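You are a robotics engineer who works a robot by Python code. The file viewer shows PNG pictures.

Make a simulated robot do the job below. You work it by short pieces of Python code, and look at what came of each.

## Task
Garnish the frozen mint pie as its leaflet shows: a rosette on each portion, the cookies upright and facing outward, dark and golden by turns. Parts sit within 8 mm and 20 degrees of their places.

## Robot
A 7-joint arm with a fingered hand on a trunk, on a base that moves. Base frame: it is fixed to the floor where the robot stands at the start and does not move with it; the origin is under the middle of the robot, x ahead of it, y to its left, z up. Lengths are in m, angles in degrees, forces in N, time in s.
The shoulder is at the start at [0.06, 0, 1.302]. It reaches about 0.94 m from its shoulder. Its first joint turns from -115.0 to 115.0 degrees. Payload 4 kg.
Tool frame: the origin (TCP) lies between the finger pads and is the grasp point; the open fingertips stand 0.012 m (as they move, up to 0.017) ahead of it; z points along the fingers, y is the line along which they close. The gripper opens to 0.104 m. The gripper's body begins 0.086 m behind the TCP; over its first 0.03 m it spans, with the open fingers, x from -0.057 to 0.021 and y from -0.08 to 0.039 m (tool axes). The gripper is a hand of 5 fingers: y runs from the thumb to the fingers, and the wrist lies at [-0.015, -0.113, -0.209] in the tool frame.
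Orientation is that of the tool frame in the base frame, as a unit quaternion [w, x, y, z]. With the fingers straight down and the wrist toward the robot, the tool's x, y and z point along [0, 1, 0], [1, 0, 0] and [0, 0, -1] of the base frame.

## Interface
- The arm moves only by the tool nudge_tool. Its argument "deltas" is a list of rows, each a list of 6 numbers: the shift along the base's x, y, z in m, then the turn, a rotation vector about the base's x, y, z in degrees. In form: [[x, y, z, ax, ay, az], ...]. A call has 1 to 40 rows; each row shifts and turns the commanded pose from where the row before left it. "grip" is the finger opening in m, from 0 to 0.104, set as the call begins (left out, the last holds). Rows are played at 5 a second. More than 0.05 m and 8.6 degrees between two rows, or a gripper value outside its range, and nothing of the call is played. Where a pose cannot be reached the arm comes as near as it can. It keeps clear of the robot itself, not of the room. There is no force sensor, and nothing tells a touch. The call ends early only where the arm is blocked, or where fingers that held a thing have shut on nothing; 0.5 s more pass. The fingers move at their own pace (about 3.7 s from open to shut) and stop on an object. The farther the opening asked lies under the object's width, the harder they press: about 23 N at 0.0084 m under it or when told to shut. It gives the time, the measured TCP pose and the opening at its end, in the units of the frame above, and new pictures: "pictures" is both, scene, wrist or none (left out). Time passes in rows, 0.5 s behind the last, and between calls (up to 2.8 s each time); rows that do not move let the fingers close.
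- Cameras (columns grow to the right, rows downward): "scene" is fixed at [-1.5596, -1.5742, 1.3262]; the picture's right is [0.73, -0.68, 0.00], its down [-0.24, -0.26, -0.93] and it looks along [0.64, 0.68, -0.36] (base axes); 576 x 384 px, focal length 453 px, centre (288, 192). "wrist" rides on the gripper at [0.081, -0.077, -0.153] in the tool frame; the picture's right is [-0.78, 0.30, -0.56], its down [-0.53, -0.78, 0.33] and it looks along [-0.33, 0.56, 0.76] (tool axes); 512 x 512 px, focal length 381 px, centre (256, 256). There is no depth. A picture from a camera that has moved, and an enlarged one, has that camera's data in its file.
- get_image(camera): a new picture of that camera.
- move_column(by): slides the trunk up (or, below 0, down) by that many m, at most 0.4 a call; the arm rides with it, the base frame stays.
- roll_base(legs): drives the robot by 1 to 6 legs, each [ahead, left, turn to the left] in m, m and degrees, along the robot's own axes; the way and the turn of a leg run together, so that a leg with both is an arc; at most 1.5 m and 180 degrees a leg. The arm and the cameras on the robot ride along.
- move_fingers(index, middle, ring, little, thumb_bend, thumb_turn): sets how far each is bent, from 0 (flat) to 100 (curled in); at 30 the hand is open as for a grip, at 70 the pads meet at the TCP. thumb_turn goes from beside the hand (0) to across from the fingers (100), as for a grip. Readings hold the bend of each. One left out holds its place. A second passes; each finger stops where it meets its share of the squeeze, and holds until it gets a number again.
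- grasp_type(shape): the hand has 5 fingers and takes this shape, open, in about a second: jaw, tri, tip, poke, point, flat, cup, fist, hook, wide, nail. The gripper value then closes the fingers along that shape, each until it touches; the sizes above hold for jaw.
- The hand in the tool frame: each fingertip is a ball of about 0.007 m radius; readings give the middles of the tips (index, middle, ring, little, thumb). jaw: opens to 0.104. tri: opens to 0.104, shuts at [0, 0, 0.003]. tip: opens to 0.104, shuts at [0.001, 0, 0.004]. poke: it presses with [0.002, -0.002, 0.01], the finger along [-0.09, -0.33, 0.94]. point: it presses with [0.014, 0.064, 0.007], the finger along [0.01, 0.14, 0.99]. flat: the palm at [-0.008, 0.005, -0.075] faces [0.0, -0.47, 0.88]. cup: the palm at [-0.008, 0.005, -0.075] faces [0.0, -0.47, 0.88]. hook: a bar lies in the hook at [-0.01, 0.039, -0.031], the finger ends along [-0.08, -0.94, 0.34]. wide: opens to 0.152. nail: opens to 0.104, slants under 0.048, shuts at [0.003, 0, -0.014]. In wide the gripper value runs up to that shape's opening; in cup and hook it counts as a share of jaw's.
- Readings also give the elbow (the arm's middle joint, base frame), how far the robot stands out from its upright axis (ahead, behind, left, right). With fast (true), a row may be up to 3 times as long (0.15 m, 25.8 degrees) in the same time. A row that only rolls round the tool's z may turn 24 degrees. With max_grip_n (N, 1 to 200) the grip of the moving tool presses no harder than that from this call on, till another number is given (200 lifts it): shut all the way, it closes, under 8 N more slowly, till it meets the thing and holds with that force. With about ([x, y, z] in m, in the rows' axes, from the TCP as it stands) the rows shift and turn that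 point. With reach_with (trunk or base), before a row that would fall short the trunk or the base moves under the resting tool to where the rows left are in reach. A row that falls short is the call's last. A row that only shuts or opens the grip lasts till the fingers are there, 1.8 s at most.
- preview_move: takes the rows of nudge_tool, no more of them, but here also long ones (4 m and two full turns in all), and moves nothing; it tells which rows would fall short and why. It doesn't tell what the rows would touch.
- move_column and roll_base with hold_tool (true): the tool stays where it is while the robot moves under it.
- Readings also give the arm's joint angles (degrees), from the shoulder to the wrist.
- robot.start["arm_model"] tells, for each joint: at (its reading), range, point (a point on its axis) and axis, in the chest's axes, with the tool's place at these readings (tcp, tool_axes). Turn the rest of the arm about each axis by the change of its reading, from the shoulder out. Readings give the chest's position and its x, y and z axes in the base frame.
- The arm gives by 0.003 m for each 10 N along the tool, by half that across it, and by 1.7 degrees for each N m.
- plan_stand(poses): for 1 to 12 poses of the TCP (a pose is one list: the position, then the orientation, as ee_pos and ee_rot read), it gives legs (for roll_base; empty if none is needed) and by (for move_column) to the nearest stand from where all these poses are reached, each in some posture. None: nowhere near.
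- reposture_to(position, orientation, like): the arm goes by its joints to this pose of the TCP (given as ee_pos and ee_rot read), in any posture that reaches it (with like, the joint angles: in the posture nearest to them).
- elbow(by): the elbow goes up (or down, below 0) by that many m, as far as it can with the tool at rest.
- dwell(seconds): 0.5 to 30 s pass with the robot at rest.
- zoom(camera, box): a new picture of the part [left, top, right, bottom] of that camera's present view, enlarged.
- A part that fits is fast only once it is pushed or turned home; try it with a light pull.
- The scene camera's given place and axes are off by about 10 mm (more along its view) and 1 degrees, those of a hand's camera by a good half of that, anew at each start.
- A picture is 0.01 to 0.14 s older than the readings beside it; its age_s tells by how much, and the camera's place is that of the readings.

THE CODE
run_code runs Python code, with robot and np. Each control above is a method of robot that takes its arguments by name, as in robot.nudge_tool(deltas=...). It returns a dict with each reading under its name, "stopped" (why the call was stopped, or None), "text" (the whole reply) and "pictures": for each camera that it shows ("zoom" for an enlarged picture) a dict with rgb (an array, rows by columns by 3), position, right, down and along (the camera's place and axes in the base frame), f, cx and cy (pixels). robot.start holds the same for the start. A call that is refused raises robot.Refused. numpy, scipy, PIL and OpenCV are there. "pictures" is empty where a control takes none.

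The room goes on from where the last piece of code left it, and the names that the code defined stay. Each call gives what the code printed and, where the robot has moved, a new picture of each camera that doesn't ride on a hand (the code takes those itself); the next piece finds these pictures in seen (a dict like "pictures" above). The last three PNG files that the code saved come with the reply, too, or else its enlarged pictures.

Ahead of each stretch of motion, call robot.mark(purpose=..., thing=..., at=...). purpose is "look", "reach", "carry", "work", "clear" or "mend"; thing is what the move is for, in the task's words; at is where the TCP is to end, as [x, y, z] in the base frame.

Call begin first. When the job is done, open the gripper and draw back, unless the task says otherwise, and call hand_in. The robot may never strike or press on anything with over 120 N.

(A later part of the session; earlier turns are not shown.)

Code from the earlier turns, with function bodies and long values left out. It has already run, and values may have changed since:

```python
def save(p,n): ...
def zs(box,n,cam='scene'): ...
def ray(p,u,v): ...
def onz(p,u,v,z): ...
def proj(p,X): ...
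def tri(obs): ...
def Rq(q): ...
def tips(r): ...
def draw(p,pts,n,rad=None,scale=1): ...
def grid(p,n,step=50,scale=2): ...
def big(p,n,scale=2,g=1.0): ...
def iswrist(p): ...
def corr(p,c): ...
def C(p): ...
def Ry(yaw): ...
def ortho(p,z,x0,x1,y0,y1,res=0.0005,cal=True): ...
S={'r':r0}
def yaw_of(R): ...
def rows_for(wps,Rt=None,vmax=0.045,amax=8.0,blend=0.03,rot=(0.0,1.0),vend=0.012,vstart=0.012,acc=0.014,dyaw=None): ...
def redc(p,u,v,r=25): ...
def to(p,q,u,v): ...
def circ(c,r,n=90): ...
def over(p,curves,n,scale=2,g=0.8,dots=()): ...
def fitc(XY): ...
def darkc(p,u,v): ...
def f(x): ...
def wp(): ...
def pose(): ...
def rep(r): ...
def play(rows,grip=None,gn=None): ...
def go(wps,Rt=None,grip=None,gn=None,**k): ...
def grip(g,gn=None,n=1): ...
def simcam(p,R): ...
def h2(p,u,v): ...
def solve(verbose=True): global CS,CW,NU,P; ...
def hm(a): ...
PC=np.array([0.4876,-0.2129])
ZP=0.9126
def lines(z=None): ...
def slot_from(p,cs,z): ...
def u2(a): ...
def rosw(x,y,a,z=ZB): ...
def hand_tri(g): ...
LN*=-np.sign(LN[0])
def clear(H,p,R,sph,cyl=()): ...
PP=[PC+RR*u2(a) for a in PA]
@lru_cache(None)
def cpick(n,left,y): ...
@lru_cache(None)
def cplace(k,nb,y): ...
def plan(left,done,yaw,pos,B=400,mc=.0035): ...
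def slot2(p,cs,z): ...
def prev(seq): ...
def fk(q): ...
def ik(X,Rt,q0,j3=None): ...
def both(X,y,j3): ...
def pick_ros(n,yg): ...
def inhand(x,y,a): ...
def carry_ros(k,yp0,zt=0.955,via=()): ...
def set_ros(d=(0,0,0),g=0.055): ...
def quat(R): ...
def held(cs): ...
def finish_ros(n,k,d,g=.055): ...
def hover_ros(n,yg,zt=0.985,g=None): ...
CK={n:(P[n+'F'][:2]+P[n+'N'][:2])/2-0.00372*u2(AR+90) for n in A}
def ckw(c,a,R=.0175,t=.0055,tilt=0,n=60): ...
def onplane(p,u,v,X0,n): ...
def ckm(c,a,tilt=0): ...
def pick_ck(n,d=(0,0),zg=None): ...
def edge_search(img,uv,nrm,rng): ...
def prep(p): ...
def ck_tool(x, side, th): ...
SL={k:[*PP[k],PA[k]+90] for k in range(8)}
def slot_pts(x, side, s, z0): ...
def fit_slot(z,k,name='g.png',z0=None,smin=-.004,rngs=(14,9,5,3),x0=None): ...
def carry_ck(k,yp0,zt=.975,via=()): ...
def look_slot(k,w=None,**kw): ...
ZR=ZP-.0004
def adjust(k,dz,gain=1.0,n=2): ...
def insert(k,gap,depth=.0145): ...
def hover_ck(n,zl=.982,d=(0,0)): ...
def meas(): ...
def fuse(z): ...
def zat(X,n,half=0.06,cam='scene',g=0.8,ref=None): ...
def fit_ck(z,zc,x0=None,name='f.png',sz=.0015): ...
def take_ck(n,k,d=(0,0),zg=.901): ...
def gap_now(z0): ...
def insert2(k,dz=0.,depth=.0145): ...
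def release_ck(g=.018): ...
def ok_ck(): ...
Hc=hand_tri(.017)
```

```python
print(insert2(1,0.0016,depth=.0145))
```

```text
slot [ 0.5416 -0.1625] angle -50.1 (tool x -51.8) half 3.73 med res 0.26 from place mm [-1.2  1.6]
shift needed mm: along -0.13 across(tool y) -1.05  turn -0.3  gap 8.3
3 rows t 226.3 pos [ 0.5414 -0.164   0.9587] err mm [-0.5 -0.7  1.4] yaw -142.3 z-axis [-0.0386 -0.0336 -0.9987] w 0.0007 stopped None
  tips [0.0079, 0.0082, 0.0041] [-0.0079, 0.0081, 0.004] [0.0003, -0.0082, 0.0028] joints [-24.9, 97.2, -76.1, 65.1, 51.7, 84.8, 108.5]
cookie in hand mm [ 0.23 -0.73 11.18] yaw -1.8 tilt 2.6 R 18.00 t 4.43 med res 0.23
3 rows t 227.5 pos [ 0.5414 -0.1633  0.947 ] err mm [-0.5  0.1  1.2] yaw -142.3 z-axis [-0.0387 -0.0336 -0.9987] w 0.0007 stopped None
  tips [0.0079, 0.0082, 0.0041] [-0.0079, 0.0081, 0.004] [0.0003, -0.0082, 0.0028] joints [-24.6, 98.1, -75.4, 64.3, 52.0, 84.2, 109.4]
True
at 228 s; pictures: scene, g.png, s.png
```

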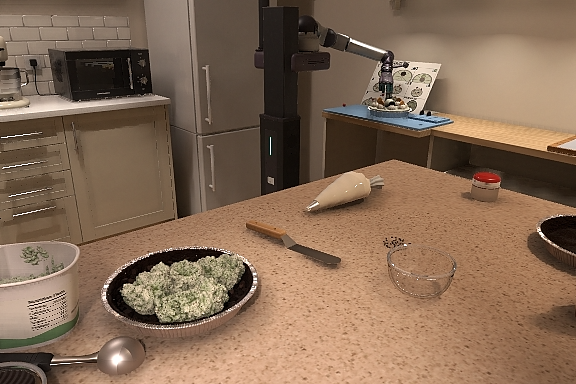

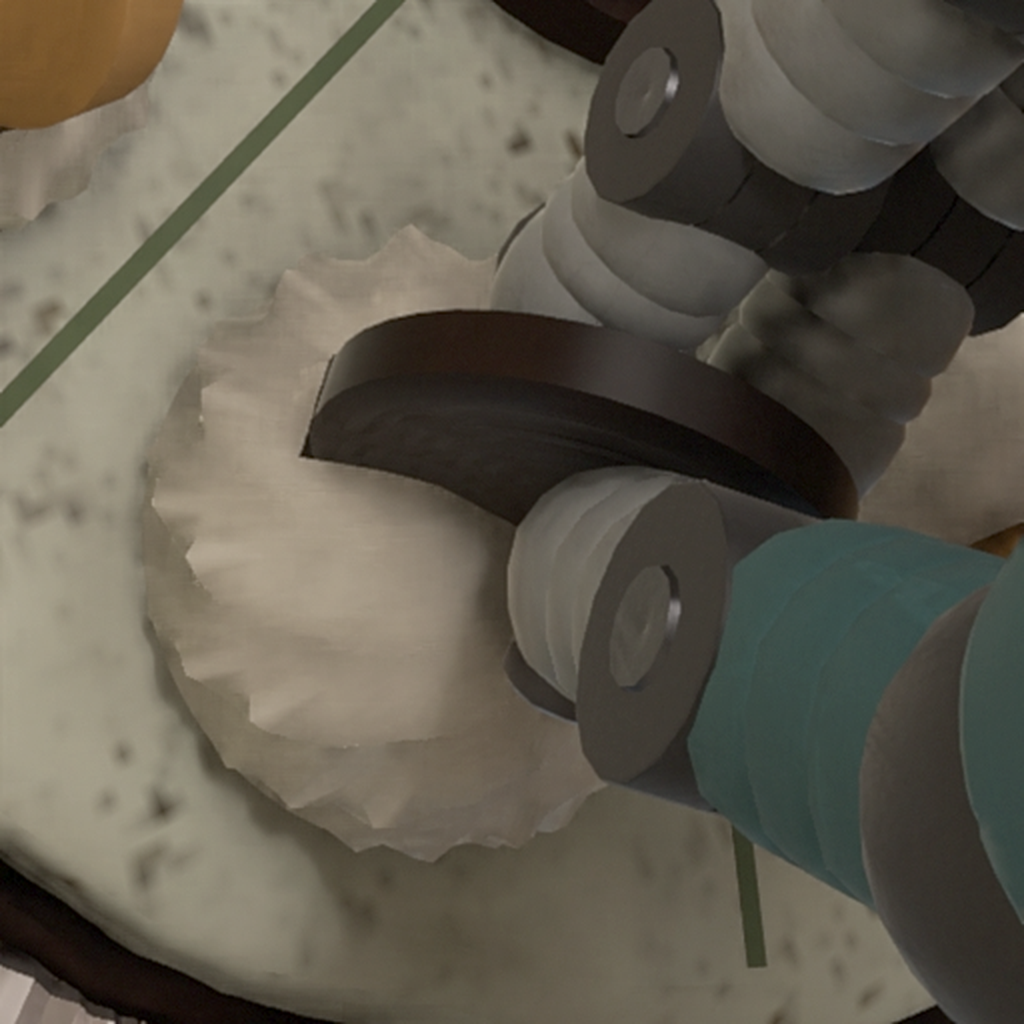

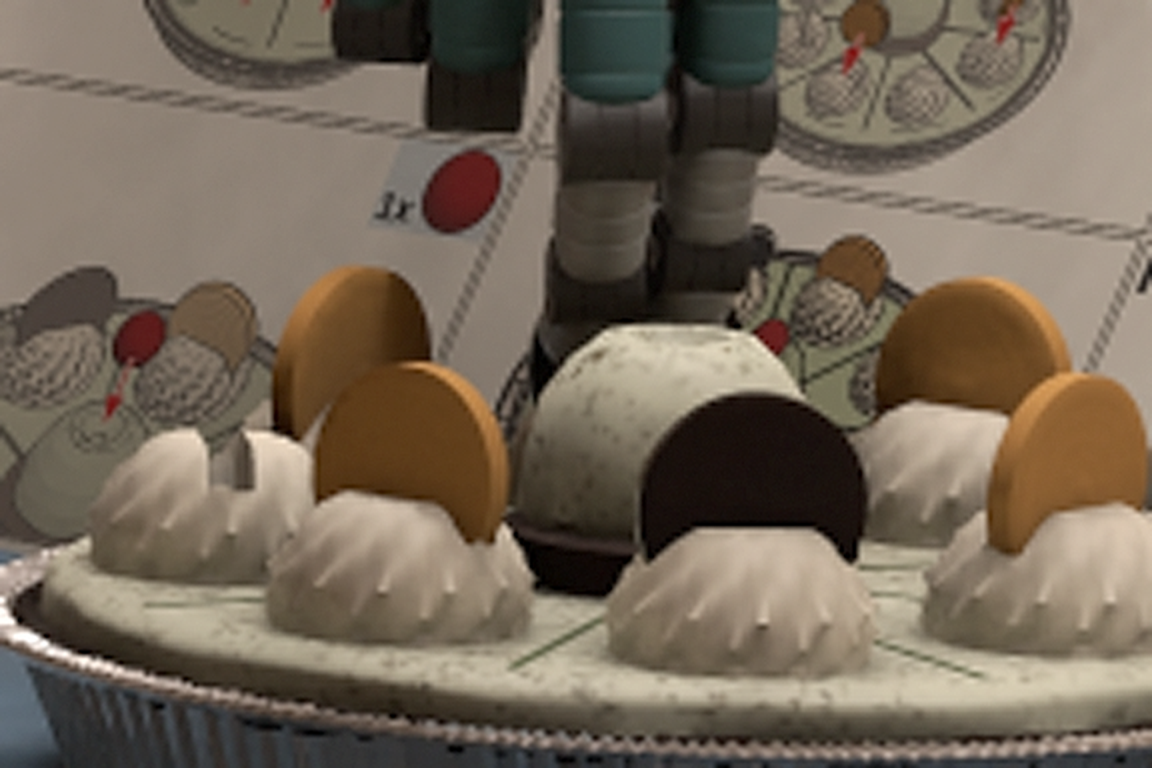

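```python
release_ck(); wH,zH=hover_ck('D2',zl=.992,d=(-.0005,.0007))
```

```text
1 rows t 228.9 pos [ 0.5417 -0.1634  0.9466] err mm [-0.2 -0.1  0.8] yaw -142.3 z-axis [-0.0387 -0.0335 -0.9987] w 0.0161 stopped None
  tips [0.0098, 0.0163, 0.0044] [-0.0084, 0.0166, 0.0037] [0.0006, -0.0168, 0.0044] joints [-24.5, 98.1, -75.4, 64.2, 52.0, 84.2, 109.5]
13 rows t 232.5 pos [ 0.5565 -0.4029  0.9283] err mm [-0.5 -0.   1.3] yaw -93.9 z-axis [-0.0001 -0.0034 -1.    ] w 0.0161 stopped None
  tips [0.0098, 0.0163, 0.0044] [-0.0084, 0.0166, 0.0037] [0.0006, -0.0168, 0.0044] joints [-0.8, 95.8, -68.4, 65.1, 57.8, 38.0, 47.1]
at 233 s; pictures: scene, r.png, h.png, s.png
```

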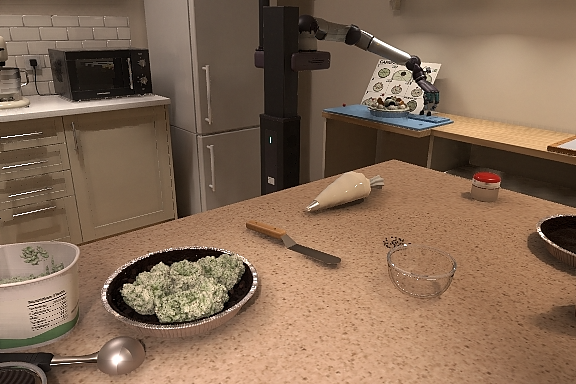

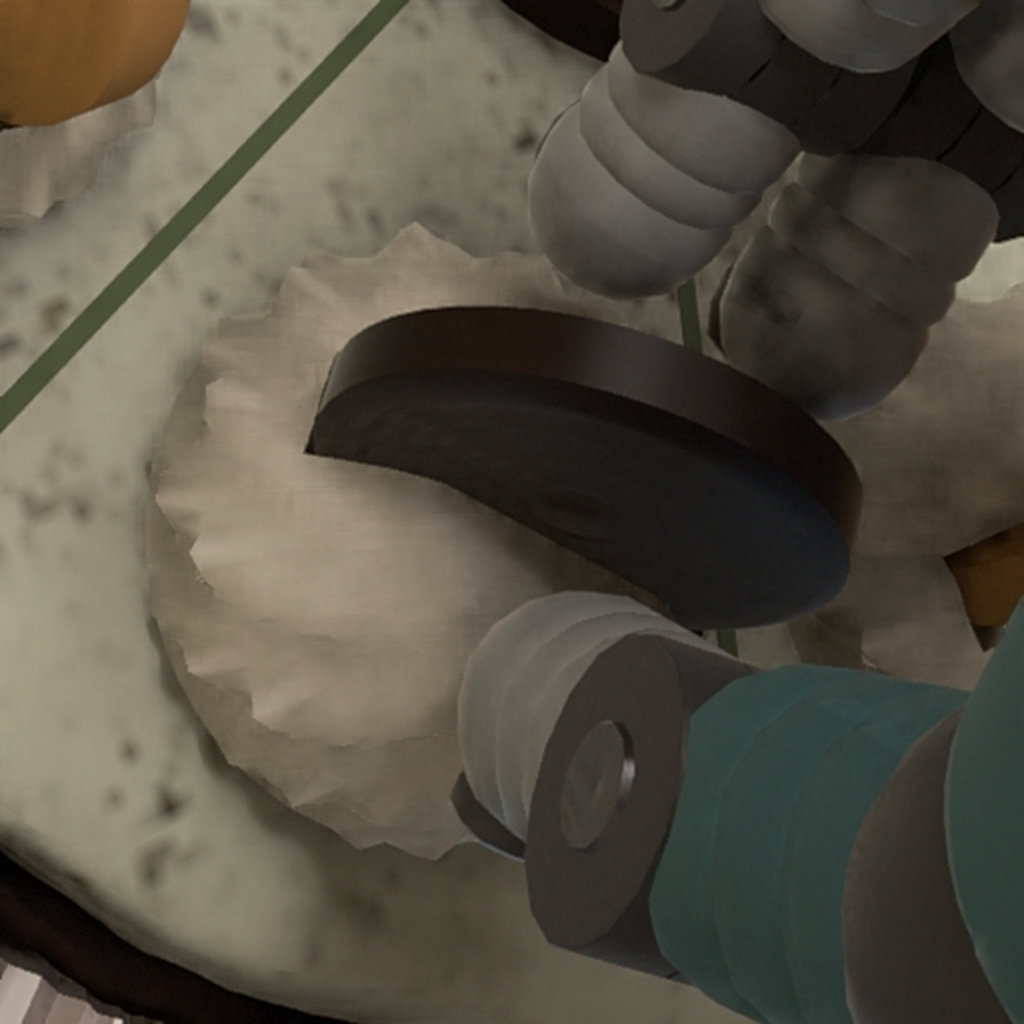

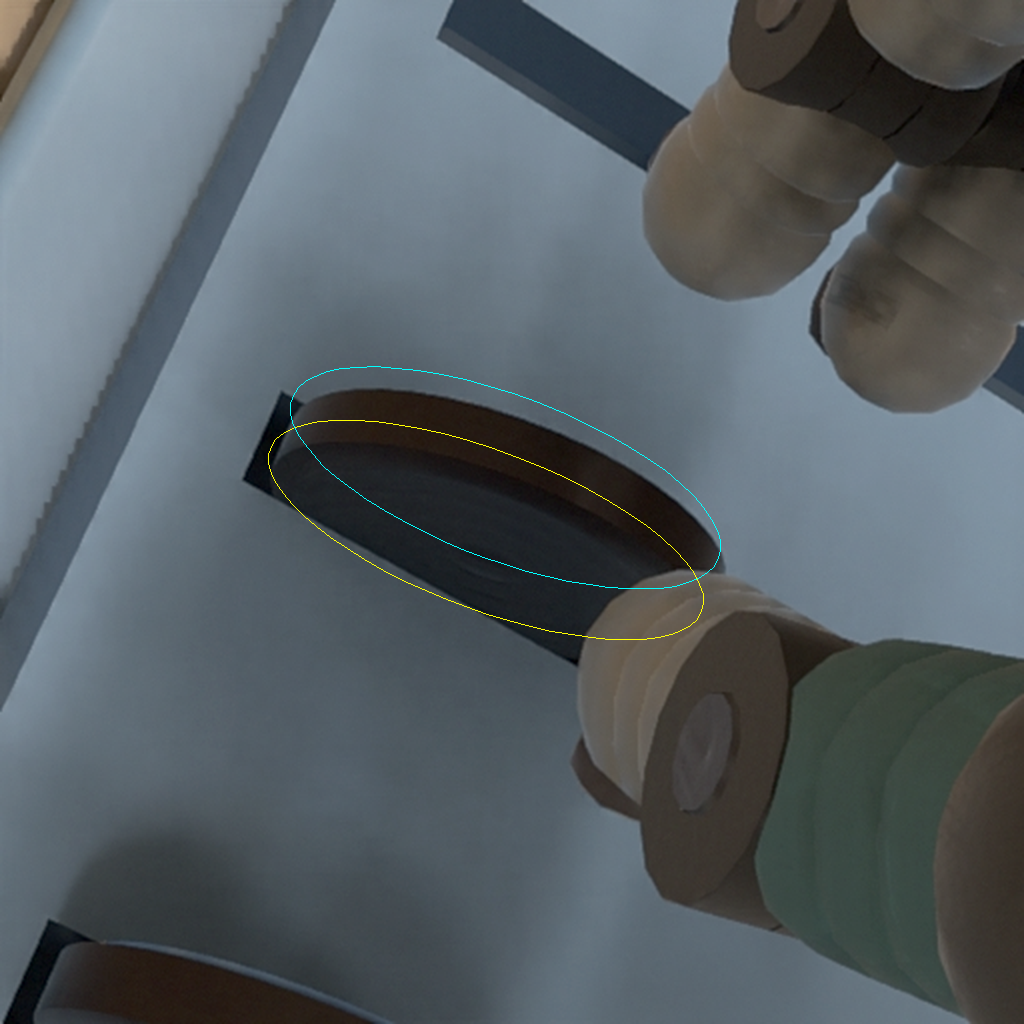

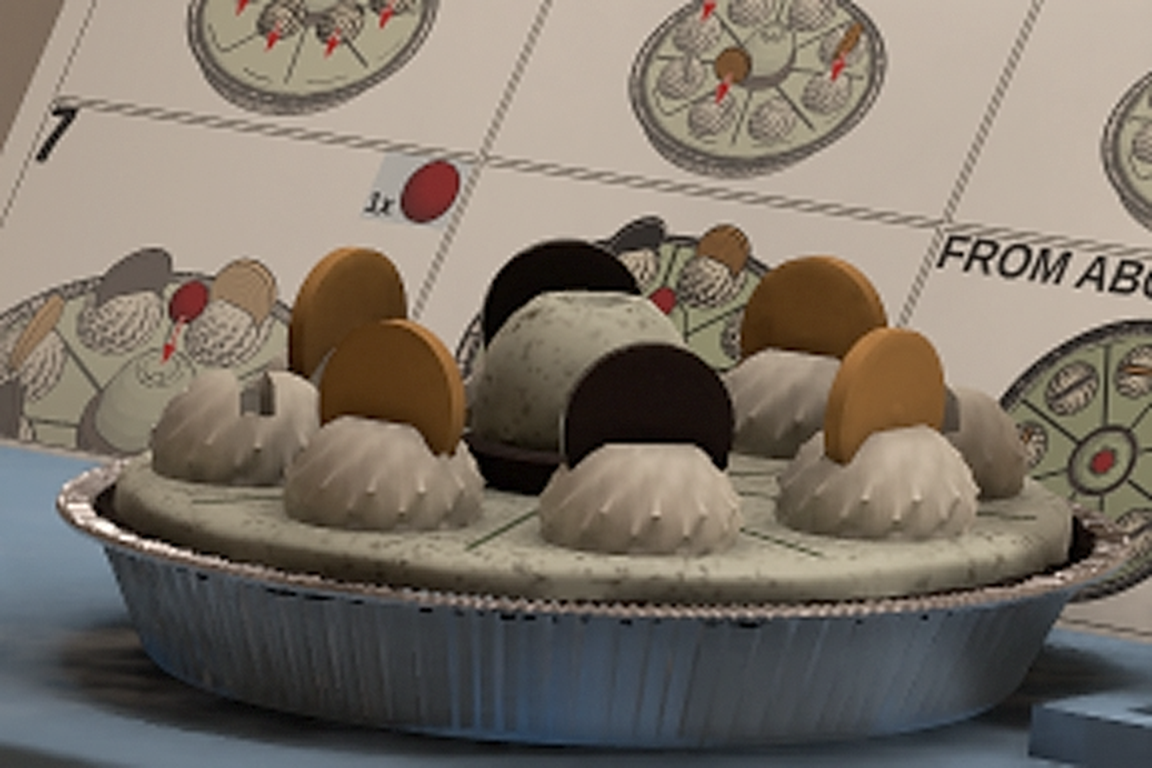

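```python
take_ck('D2',7,(-.0005,.0011),.9007); assert ok_ck(); carry_ck(7,-48,zt=.998)
```

```text
3 rows t 233.6 pos [ 0.5571 -0.4019  0.9012] err mm [0.  0.6 0.5] yaw -93.8 z-axis [-0.0014 -0.0038 -1.    ] w 0.0161 stopped None
  tips [0.0098, 0.0163, 0.0044] [-0.0084, 0.0166, 0.0037] [0.0006, -0.0168, 0.0044] joints [-0.2, 98.5, -67.8, 62.8, 57.5, 37.0, 49.5]
1 rows t 235.0 pos [ 0.5573 -0.4017  0.9011] err mm [0.3 0.8 0.4] yaw -93.8 z-axis [-0.     -0.0038 -1.    ] w 0.0005 stopped None
  tips [0.0089, 0.0088, 0.0042] [-0.0092, 0.0087, 0.0046] [0.0002, -0.0068, 0.0038] joints [-0.2, 98.5, -67.8, 62.8, 57.6, 37.0, 49.5]
3 rows t 236.3 pos [ 0.556  -0.4023  0.9298] err mm [-1.   0.2  1.1] yaw -93.8 z-axis [-0.0015 -0.0028 -1.    ] w 0.0004 stopped None
  tips [0.0089, 0.0088, 0.0042] [-0.0092, 0.0087, 0.0046] [0.0002, -0.0068, 0.0038] joints [-1.2, 95.4, -68.7, 65.6, 58.0, 38.3, 46.7]
cookie in hand mm [-0.31  0.66 12.62] yaw 0.2 tilt 2.5 R 18.00 t 4.42 med res 0.13
yaw -49.22682647403505 [ 0.5348 -0.2657  0.969 ]
11 rows t 238.9 pos [ 0.5352 -0.2644  0.9703] err mm [0.4 1.3 1.3] yaw -48.9 z-axis [ 0.0279 -0.0278 -0.9992] w 0.001 stopped None
  tips [0.0082, 0.0089, 0.0039] [-0.0092, 0.0087, 0.0046] [0.0002, -0.0068, 0.0038] joints [23.5, 55.8, -2.6, 101.7, 43.7, -19.0, -21.7]
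cookie in hand mm [-0.93  1.3  13.63] yaw -0.8 tilt 0.9 R 18.00 t 4.47 med res 0.23
slot [ 0.5351 -0.2658] angle 40.6 (tool x 41.1) half 3.81 med res 0.3 from place mm [-1.2  2.4]
shift needed mm: along -0.13 across(tool y) -1.24  turn -1.3  gap 4.8
at 239 s; pictures: scene, h.png, g.png, s.png
```

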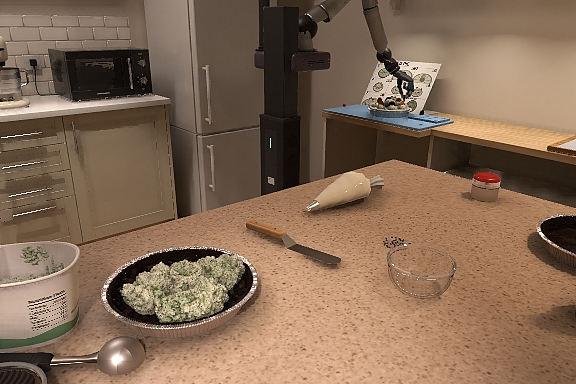

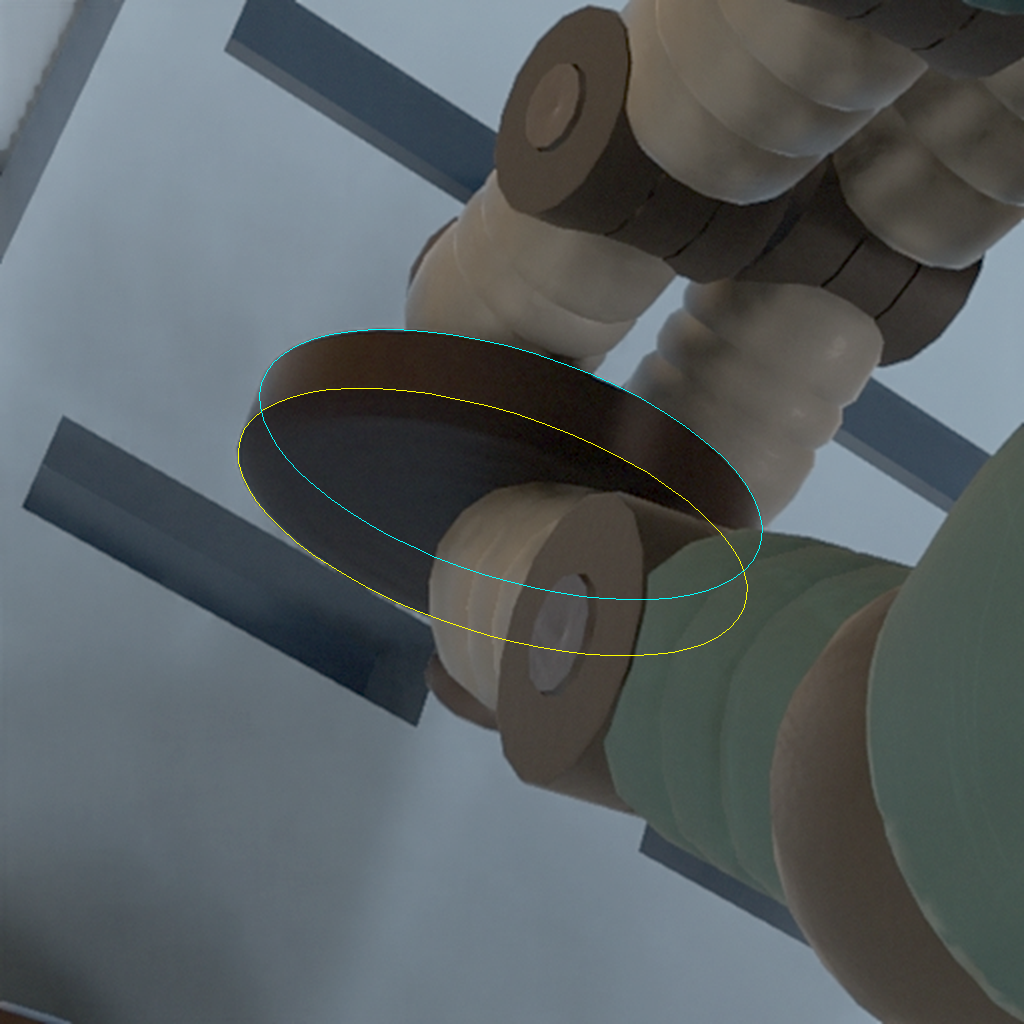

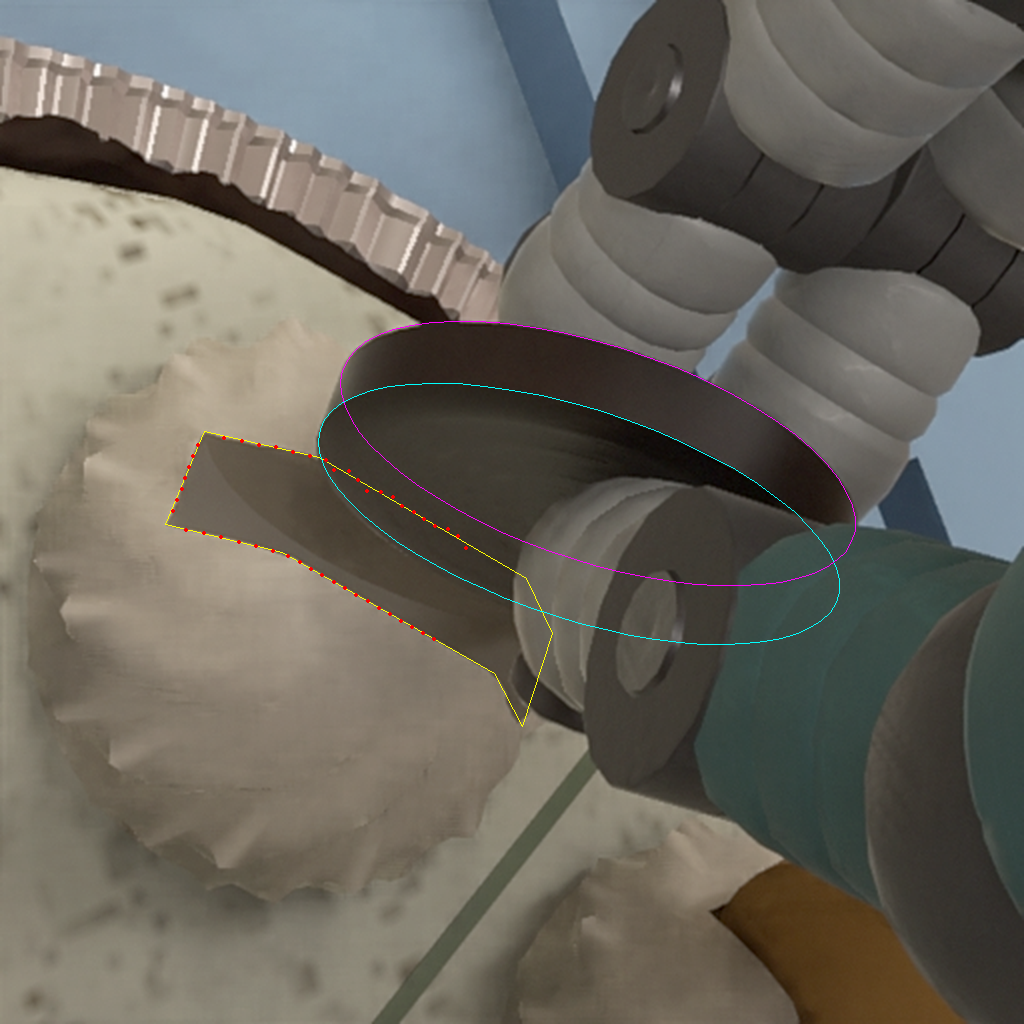

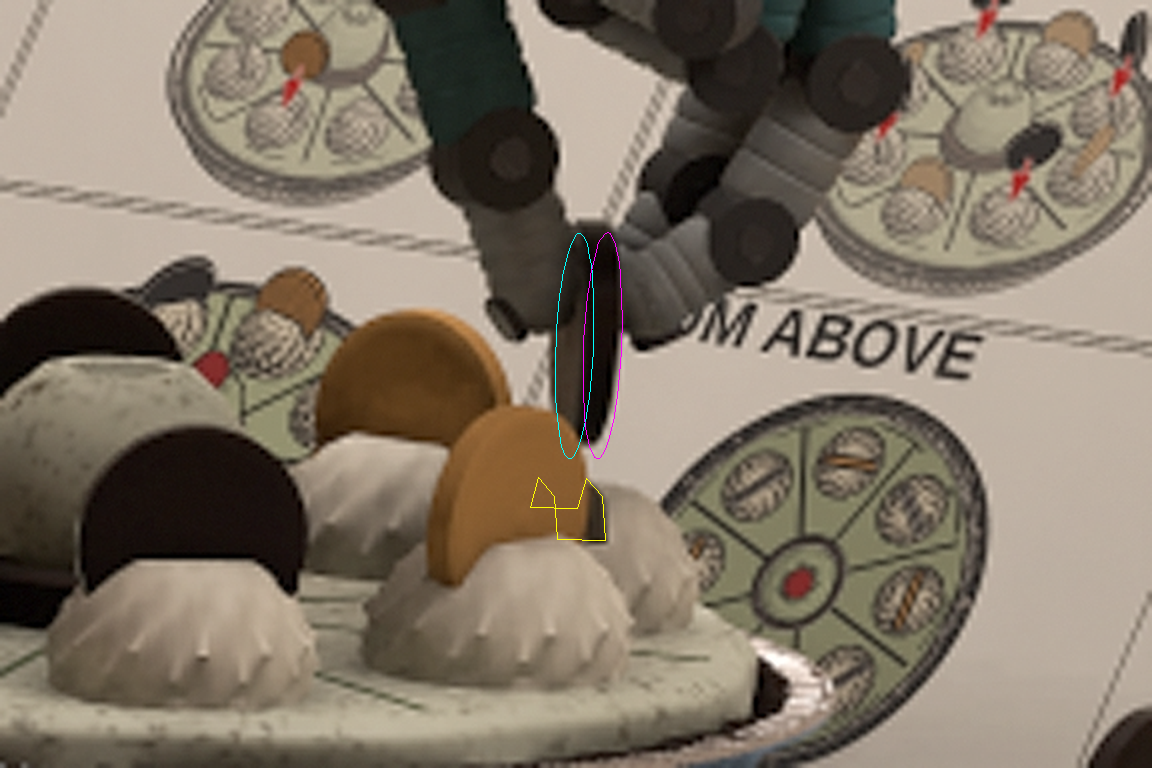

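```python
print(SL[7])
for dz in (0.001,0.0015,0.002):
    fit_slot(S['zI'],7,z0=ZR-dz,name='tmp.bmp')
```

```text
[np.float64(0.5353258785327453), np.float64(-0.2667744561353108), np.float64(40.77317352596495)]
slot [ 0.5352 -0.2664] angle 40.7 (tool x 41.1) half 3.84 med res 0.3 from place mm [-1.2  1.8]
shift needed mm: along -0.48 across(tool y) -0.78  turn -1.2  gap 5.8
slot [ 0.5351 -0.2666] angle 40.6 (tool x 41.1) half 3.80 med res 0.34 from place mm [-1.3  1.6]
shift needed mm: along -0.66 across(tool y) -0.62  turn -1.3  gap 6.3
slot [ 0.5351 -0.2669] angle 40.6 (tool x 41.1) half 3.81 med res 0.31 from place mm [-1.2  1.3]
shift needed mm: along -0.84 across(tool y) -0.40  turn -1.3  gap 6.8
at 239 s; pictures: none, as the robot has not moved
```

```python
print(insert2(7,0.0017,depth=.0145))
```

```text
slot [ 0.5351 -0.2667] angle 40.6 (tool x 41.1) half 3.80 med res 0.35 from place mm [-1.2  1.4]
shift needed mm: along -0.72 across(tool y) -0.54  turn -1.3  gap 6.5
3 rows t 239.9 pos [ 0.5334 -0.2643  0.9613] err mm [-0.5  1.4  1.8] yaw -50.3 z-axis [ 0.0247 -0.0267 -0.9993] w 0.001 stopped None
  tips [0.0082, 0.0089, 0.0039] [-0.0092, 0.0087, 0.0046] [0.0002, -0.0068, 0.0038] joints [22.8, 57.3, -3.0, 101.1, 45.1, -19.8, -21.1]
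cookie in hand mm [-0.33  0.38 12.24] yaw -0.3 tilt 1.6 R 18.01 t 4.44 med res 0.13
CHECK
False
at 240 s; pictures: scene, g.png, s.png
```

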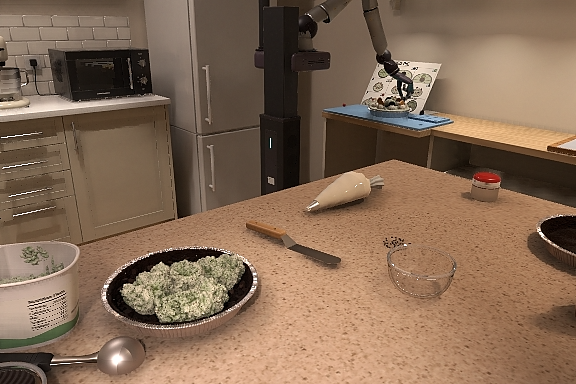

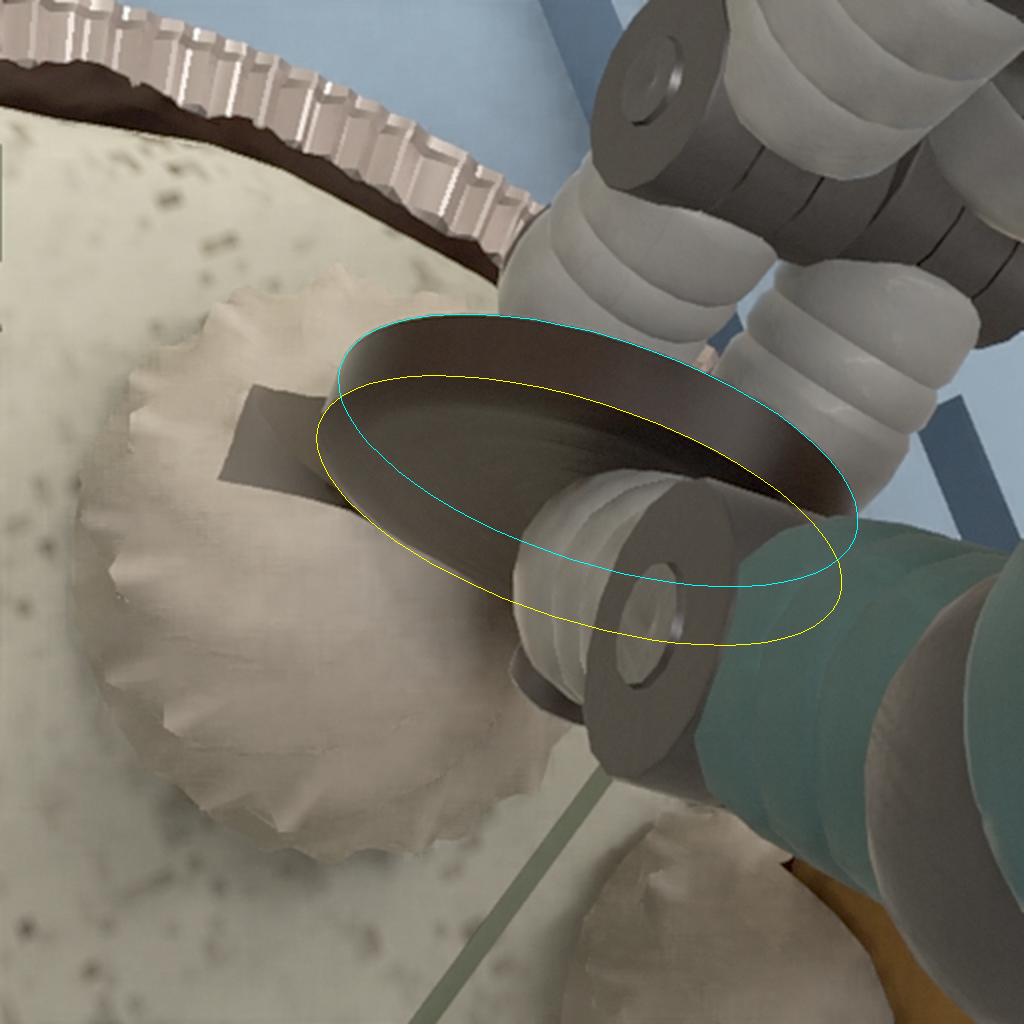

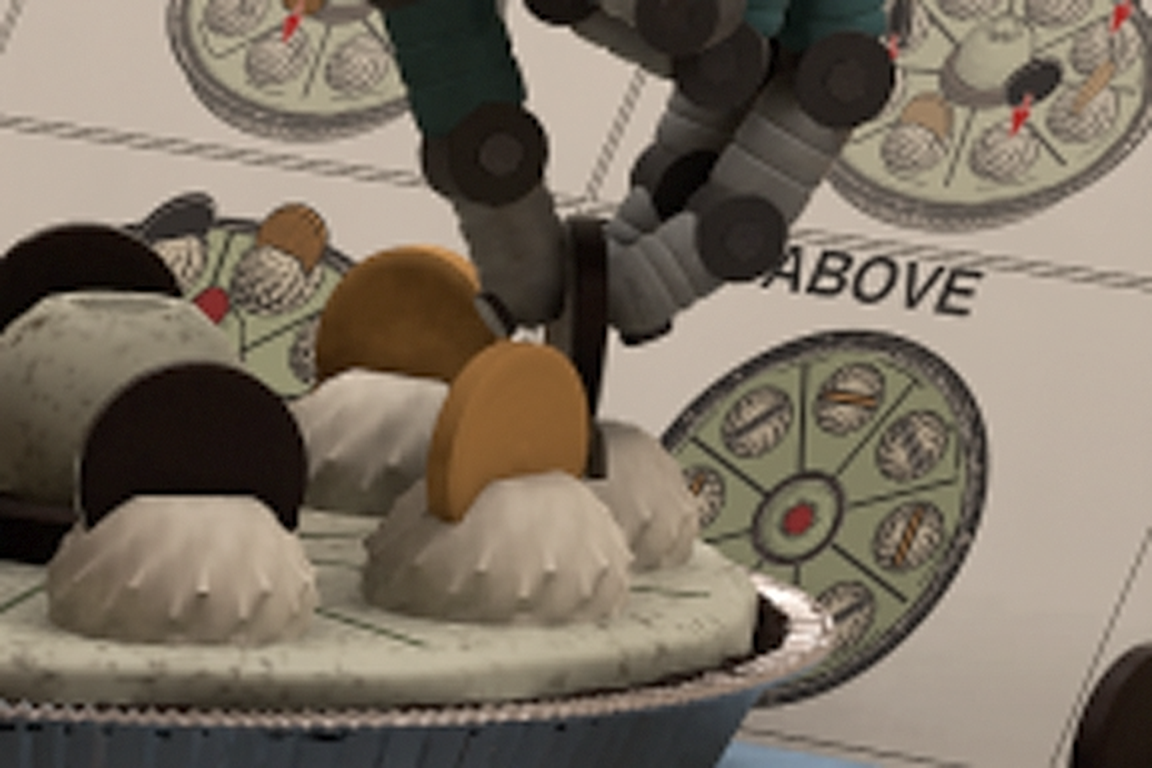

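```python
S['xk'][:3]=[-.0003,.0005,.0124]
SL[7]=list(S['xs'][:3])
look_slot(7,smin=.008)
for dz in (0.0008,0.0013):
    fit_slot(S['zI'],7,z0=ZR-dz,name='tmp.bmp',smin=.008)
```

```text
cookie in hand mm [-0.33  0.4  12.26] yaw -0.3 tilt 1.6 R 18.00 t 4.44 med res 0.15
slot [ 0.5345 -0.2658] angle 41.1 (tool x 39.7) half 3.76 med res 0.27 from place mm [-1.8  2.3]
shift needed mm: along 0.22 across(tool y) 0.91  turn 1.1  gap -2.9
slot [ 0.5345 -0.2662] angle 41.0 (tool x 39.7) half 3.76 med res 0.26 from place mm [-1.9  1.9]
shift needed mm: along -0.08 across(tool y) 1.21  turn 1.0  gap -2.1
slot [ 0.5345 -0.2665] angle 40.9 (tool x 39.7) half 3.76 med res 0.23 from place mm [-1.9  1.6]
shift needed mm: along -0.27 across(tool y) 1.41  turn 1.0  gap -1.6
at 240 s; pictures: g.png, s.png
```

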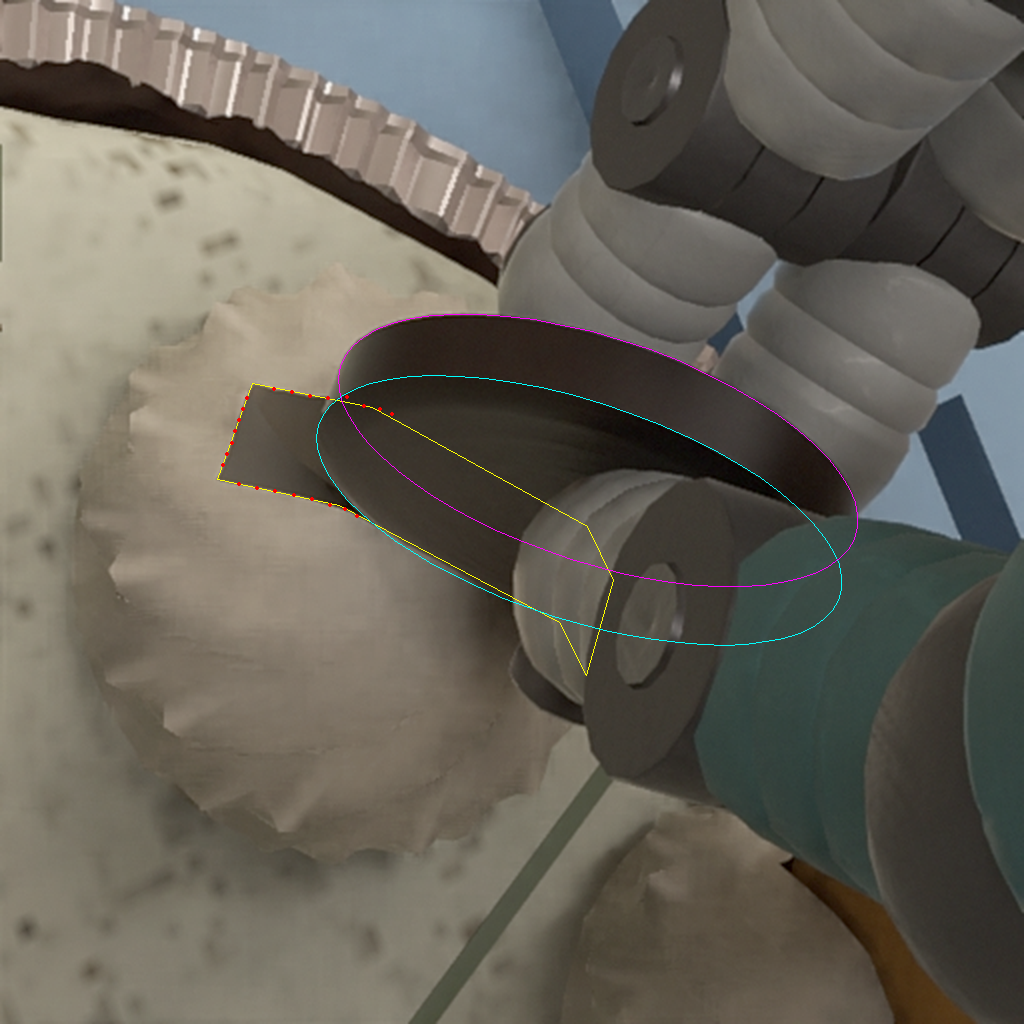

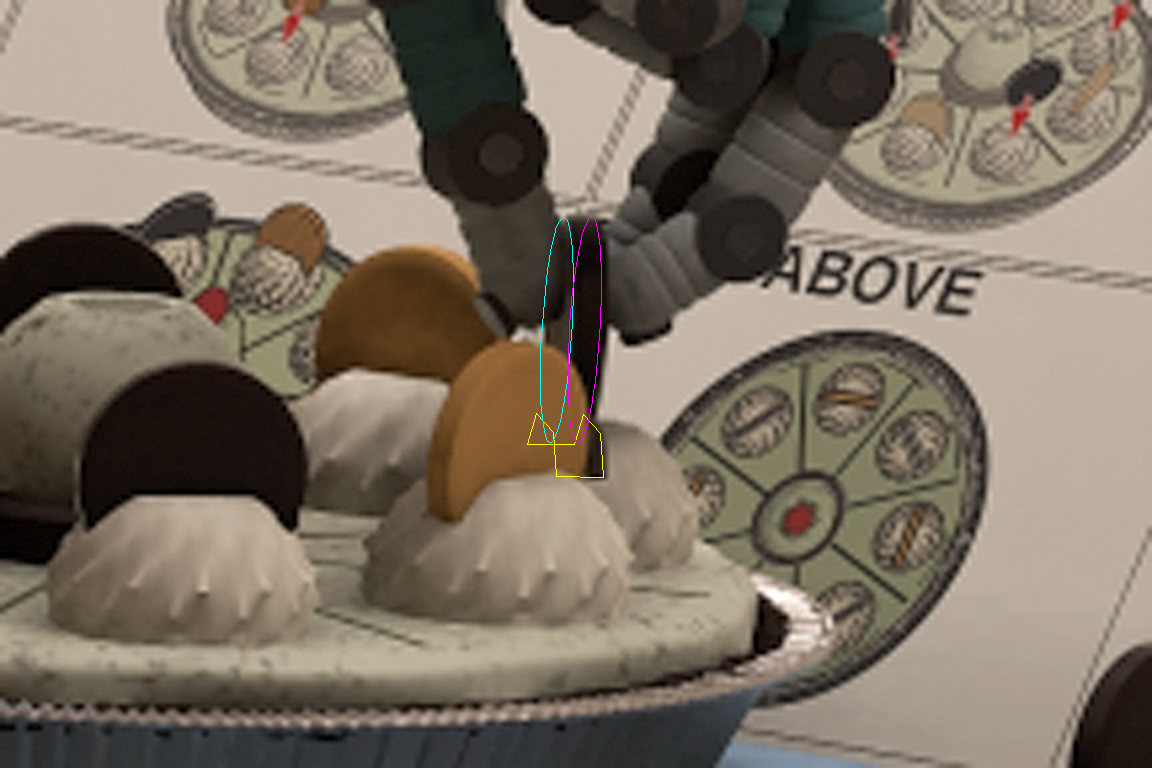

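```python
d=.0006*u2(-49)
w=play([[float(d[0]),float(d[1]),-.004,0,0,.8],[0,0,-.004,0,0,0],[0,0,-.004,0,0,0]]); p=meas()[0]
zat(p-[0,0,.02],'g.png',half=.035,cam='wrist',ref=w,g=.7); zat(p-[0,0,.02],'s.png',half=.04);
```

```text
3 rows t 241.0 pos [ 0.5344 -0.2646  0.9492] err mm [0.1 1.5 1.8] yaw -49.6 z-axis [ 0.0272 -0.0319 -0.9991] w 0.001 stopped None
  tips [0.0082, 0.0089, 0.0039] [-0.0092, 0.0087, 0.0046] [0.0002, -0.0068, 0.0038] joints [24.3, 59.2, -1.5, 100.4, 42.2, -21.4, -19.9]
at 241 s; pictures: scene, g.png, s.png
```

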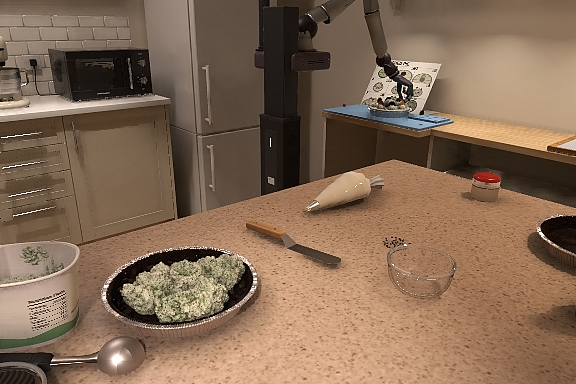

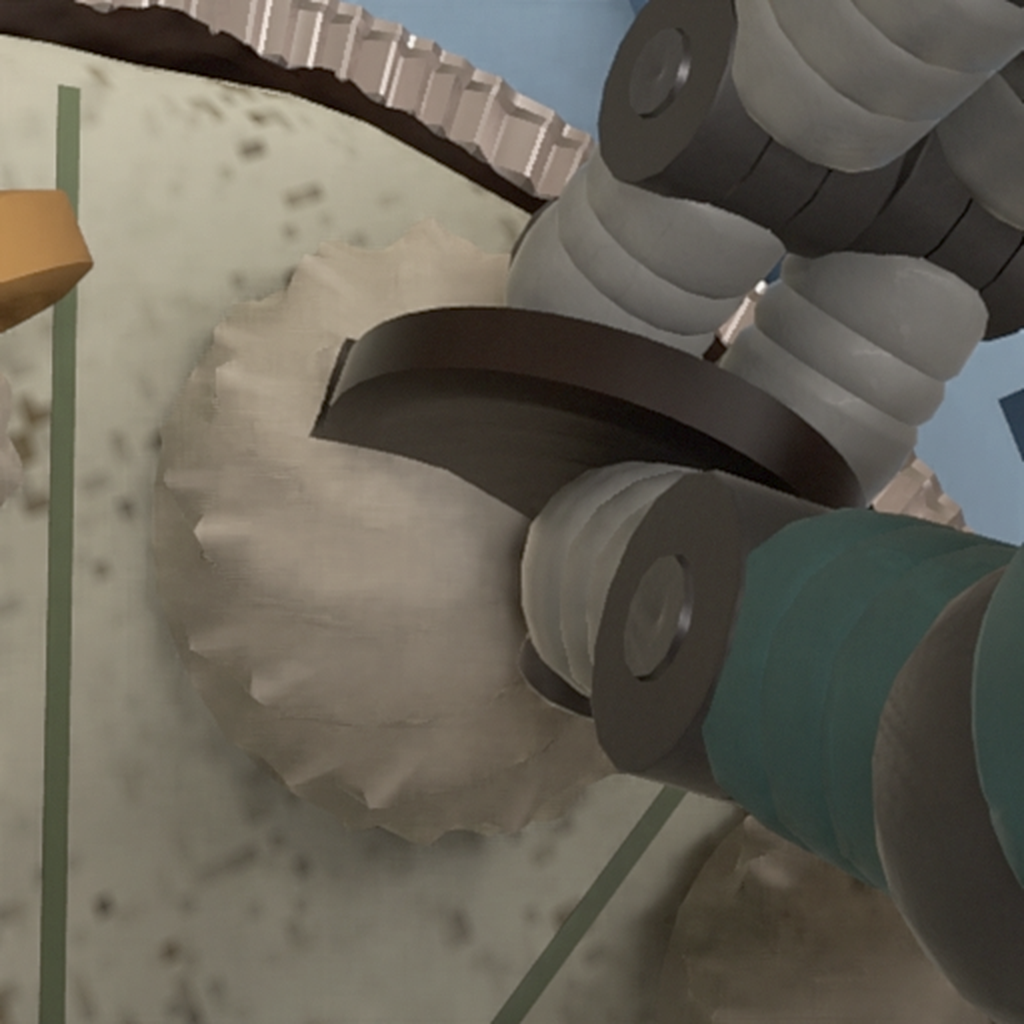

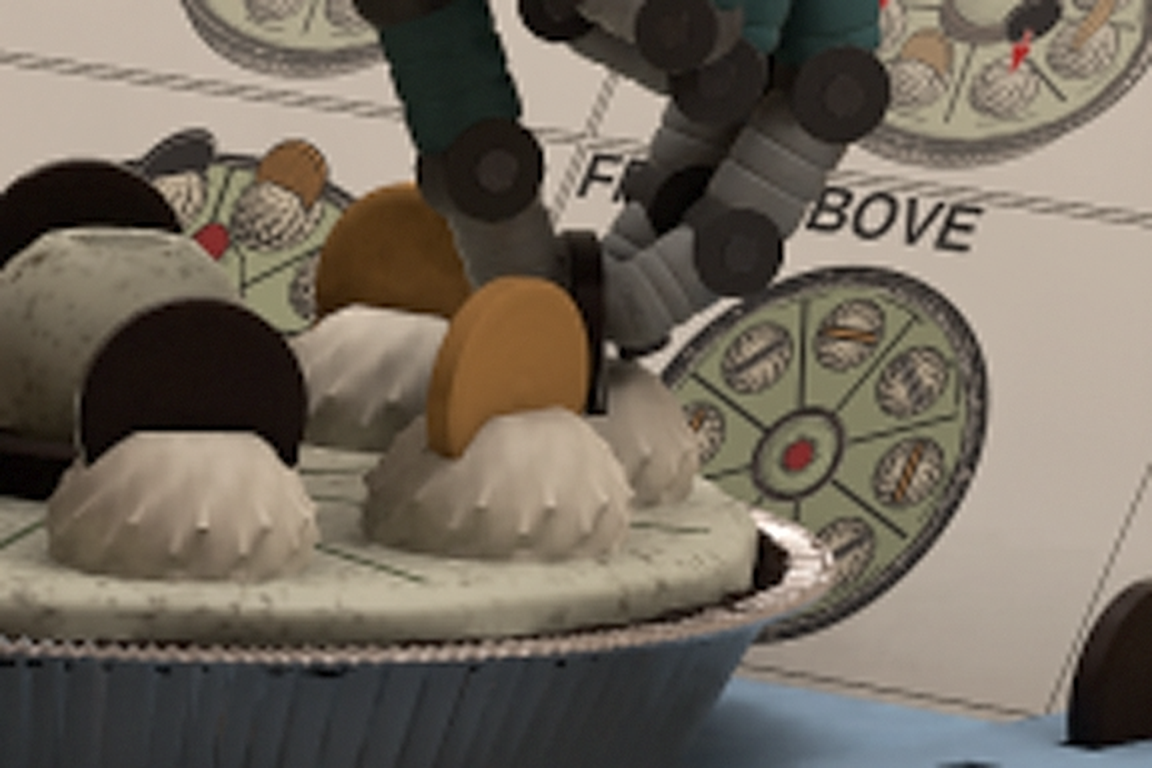

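```python
release_ck(); wH,zH=hover_ck('D1',zl=.988,d=(-.0005,.0007))
```

```text
1 rows t 242.4 pos [ 0.5343 -0.2646  0.9491] err mm [-0.   1.6  1.7] yaw -49.6 z-axis [ 0.0273 -0.0318 -0.9991] w 0.0172 stopped None
  tips [0.0087, 0.0158, 0.0039] [-0.009, 0.0159, 0.0038] [-0.0008, -0.0173, 0.0032] joints [24.3, 59.2, -1.4, 100.4, 42.2, -21.5, -19.9]
11 rows t 245.3 pos [ 0.5597 -0.3604  0.9281] err mm [-0.2  0.5  1.1] yaw -93.6 z-axis [-0.0025  0.0027 -1.    ] w 0.0172 stopped None
  tips [0.0087, 0.0158, 0.0039] [-0.009, 0.0159, 0.0038] [-0.0008, -0.0173, 0.0032] joints [22.8, 71.7, -6.3, 70.2, 127.0, -36.4, -67.3]
at 245 s; pictures: scene, r.png, h.png, s.png
```

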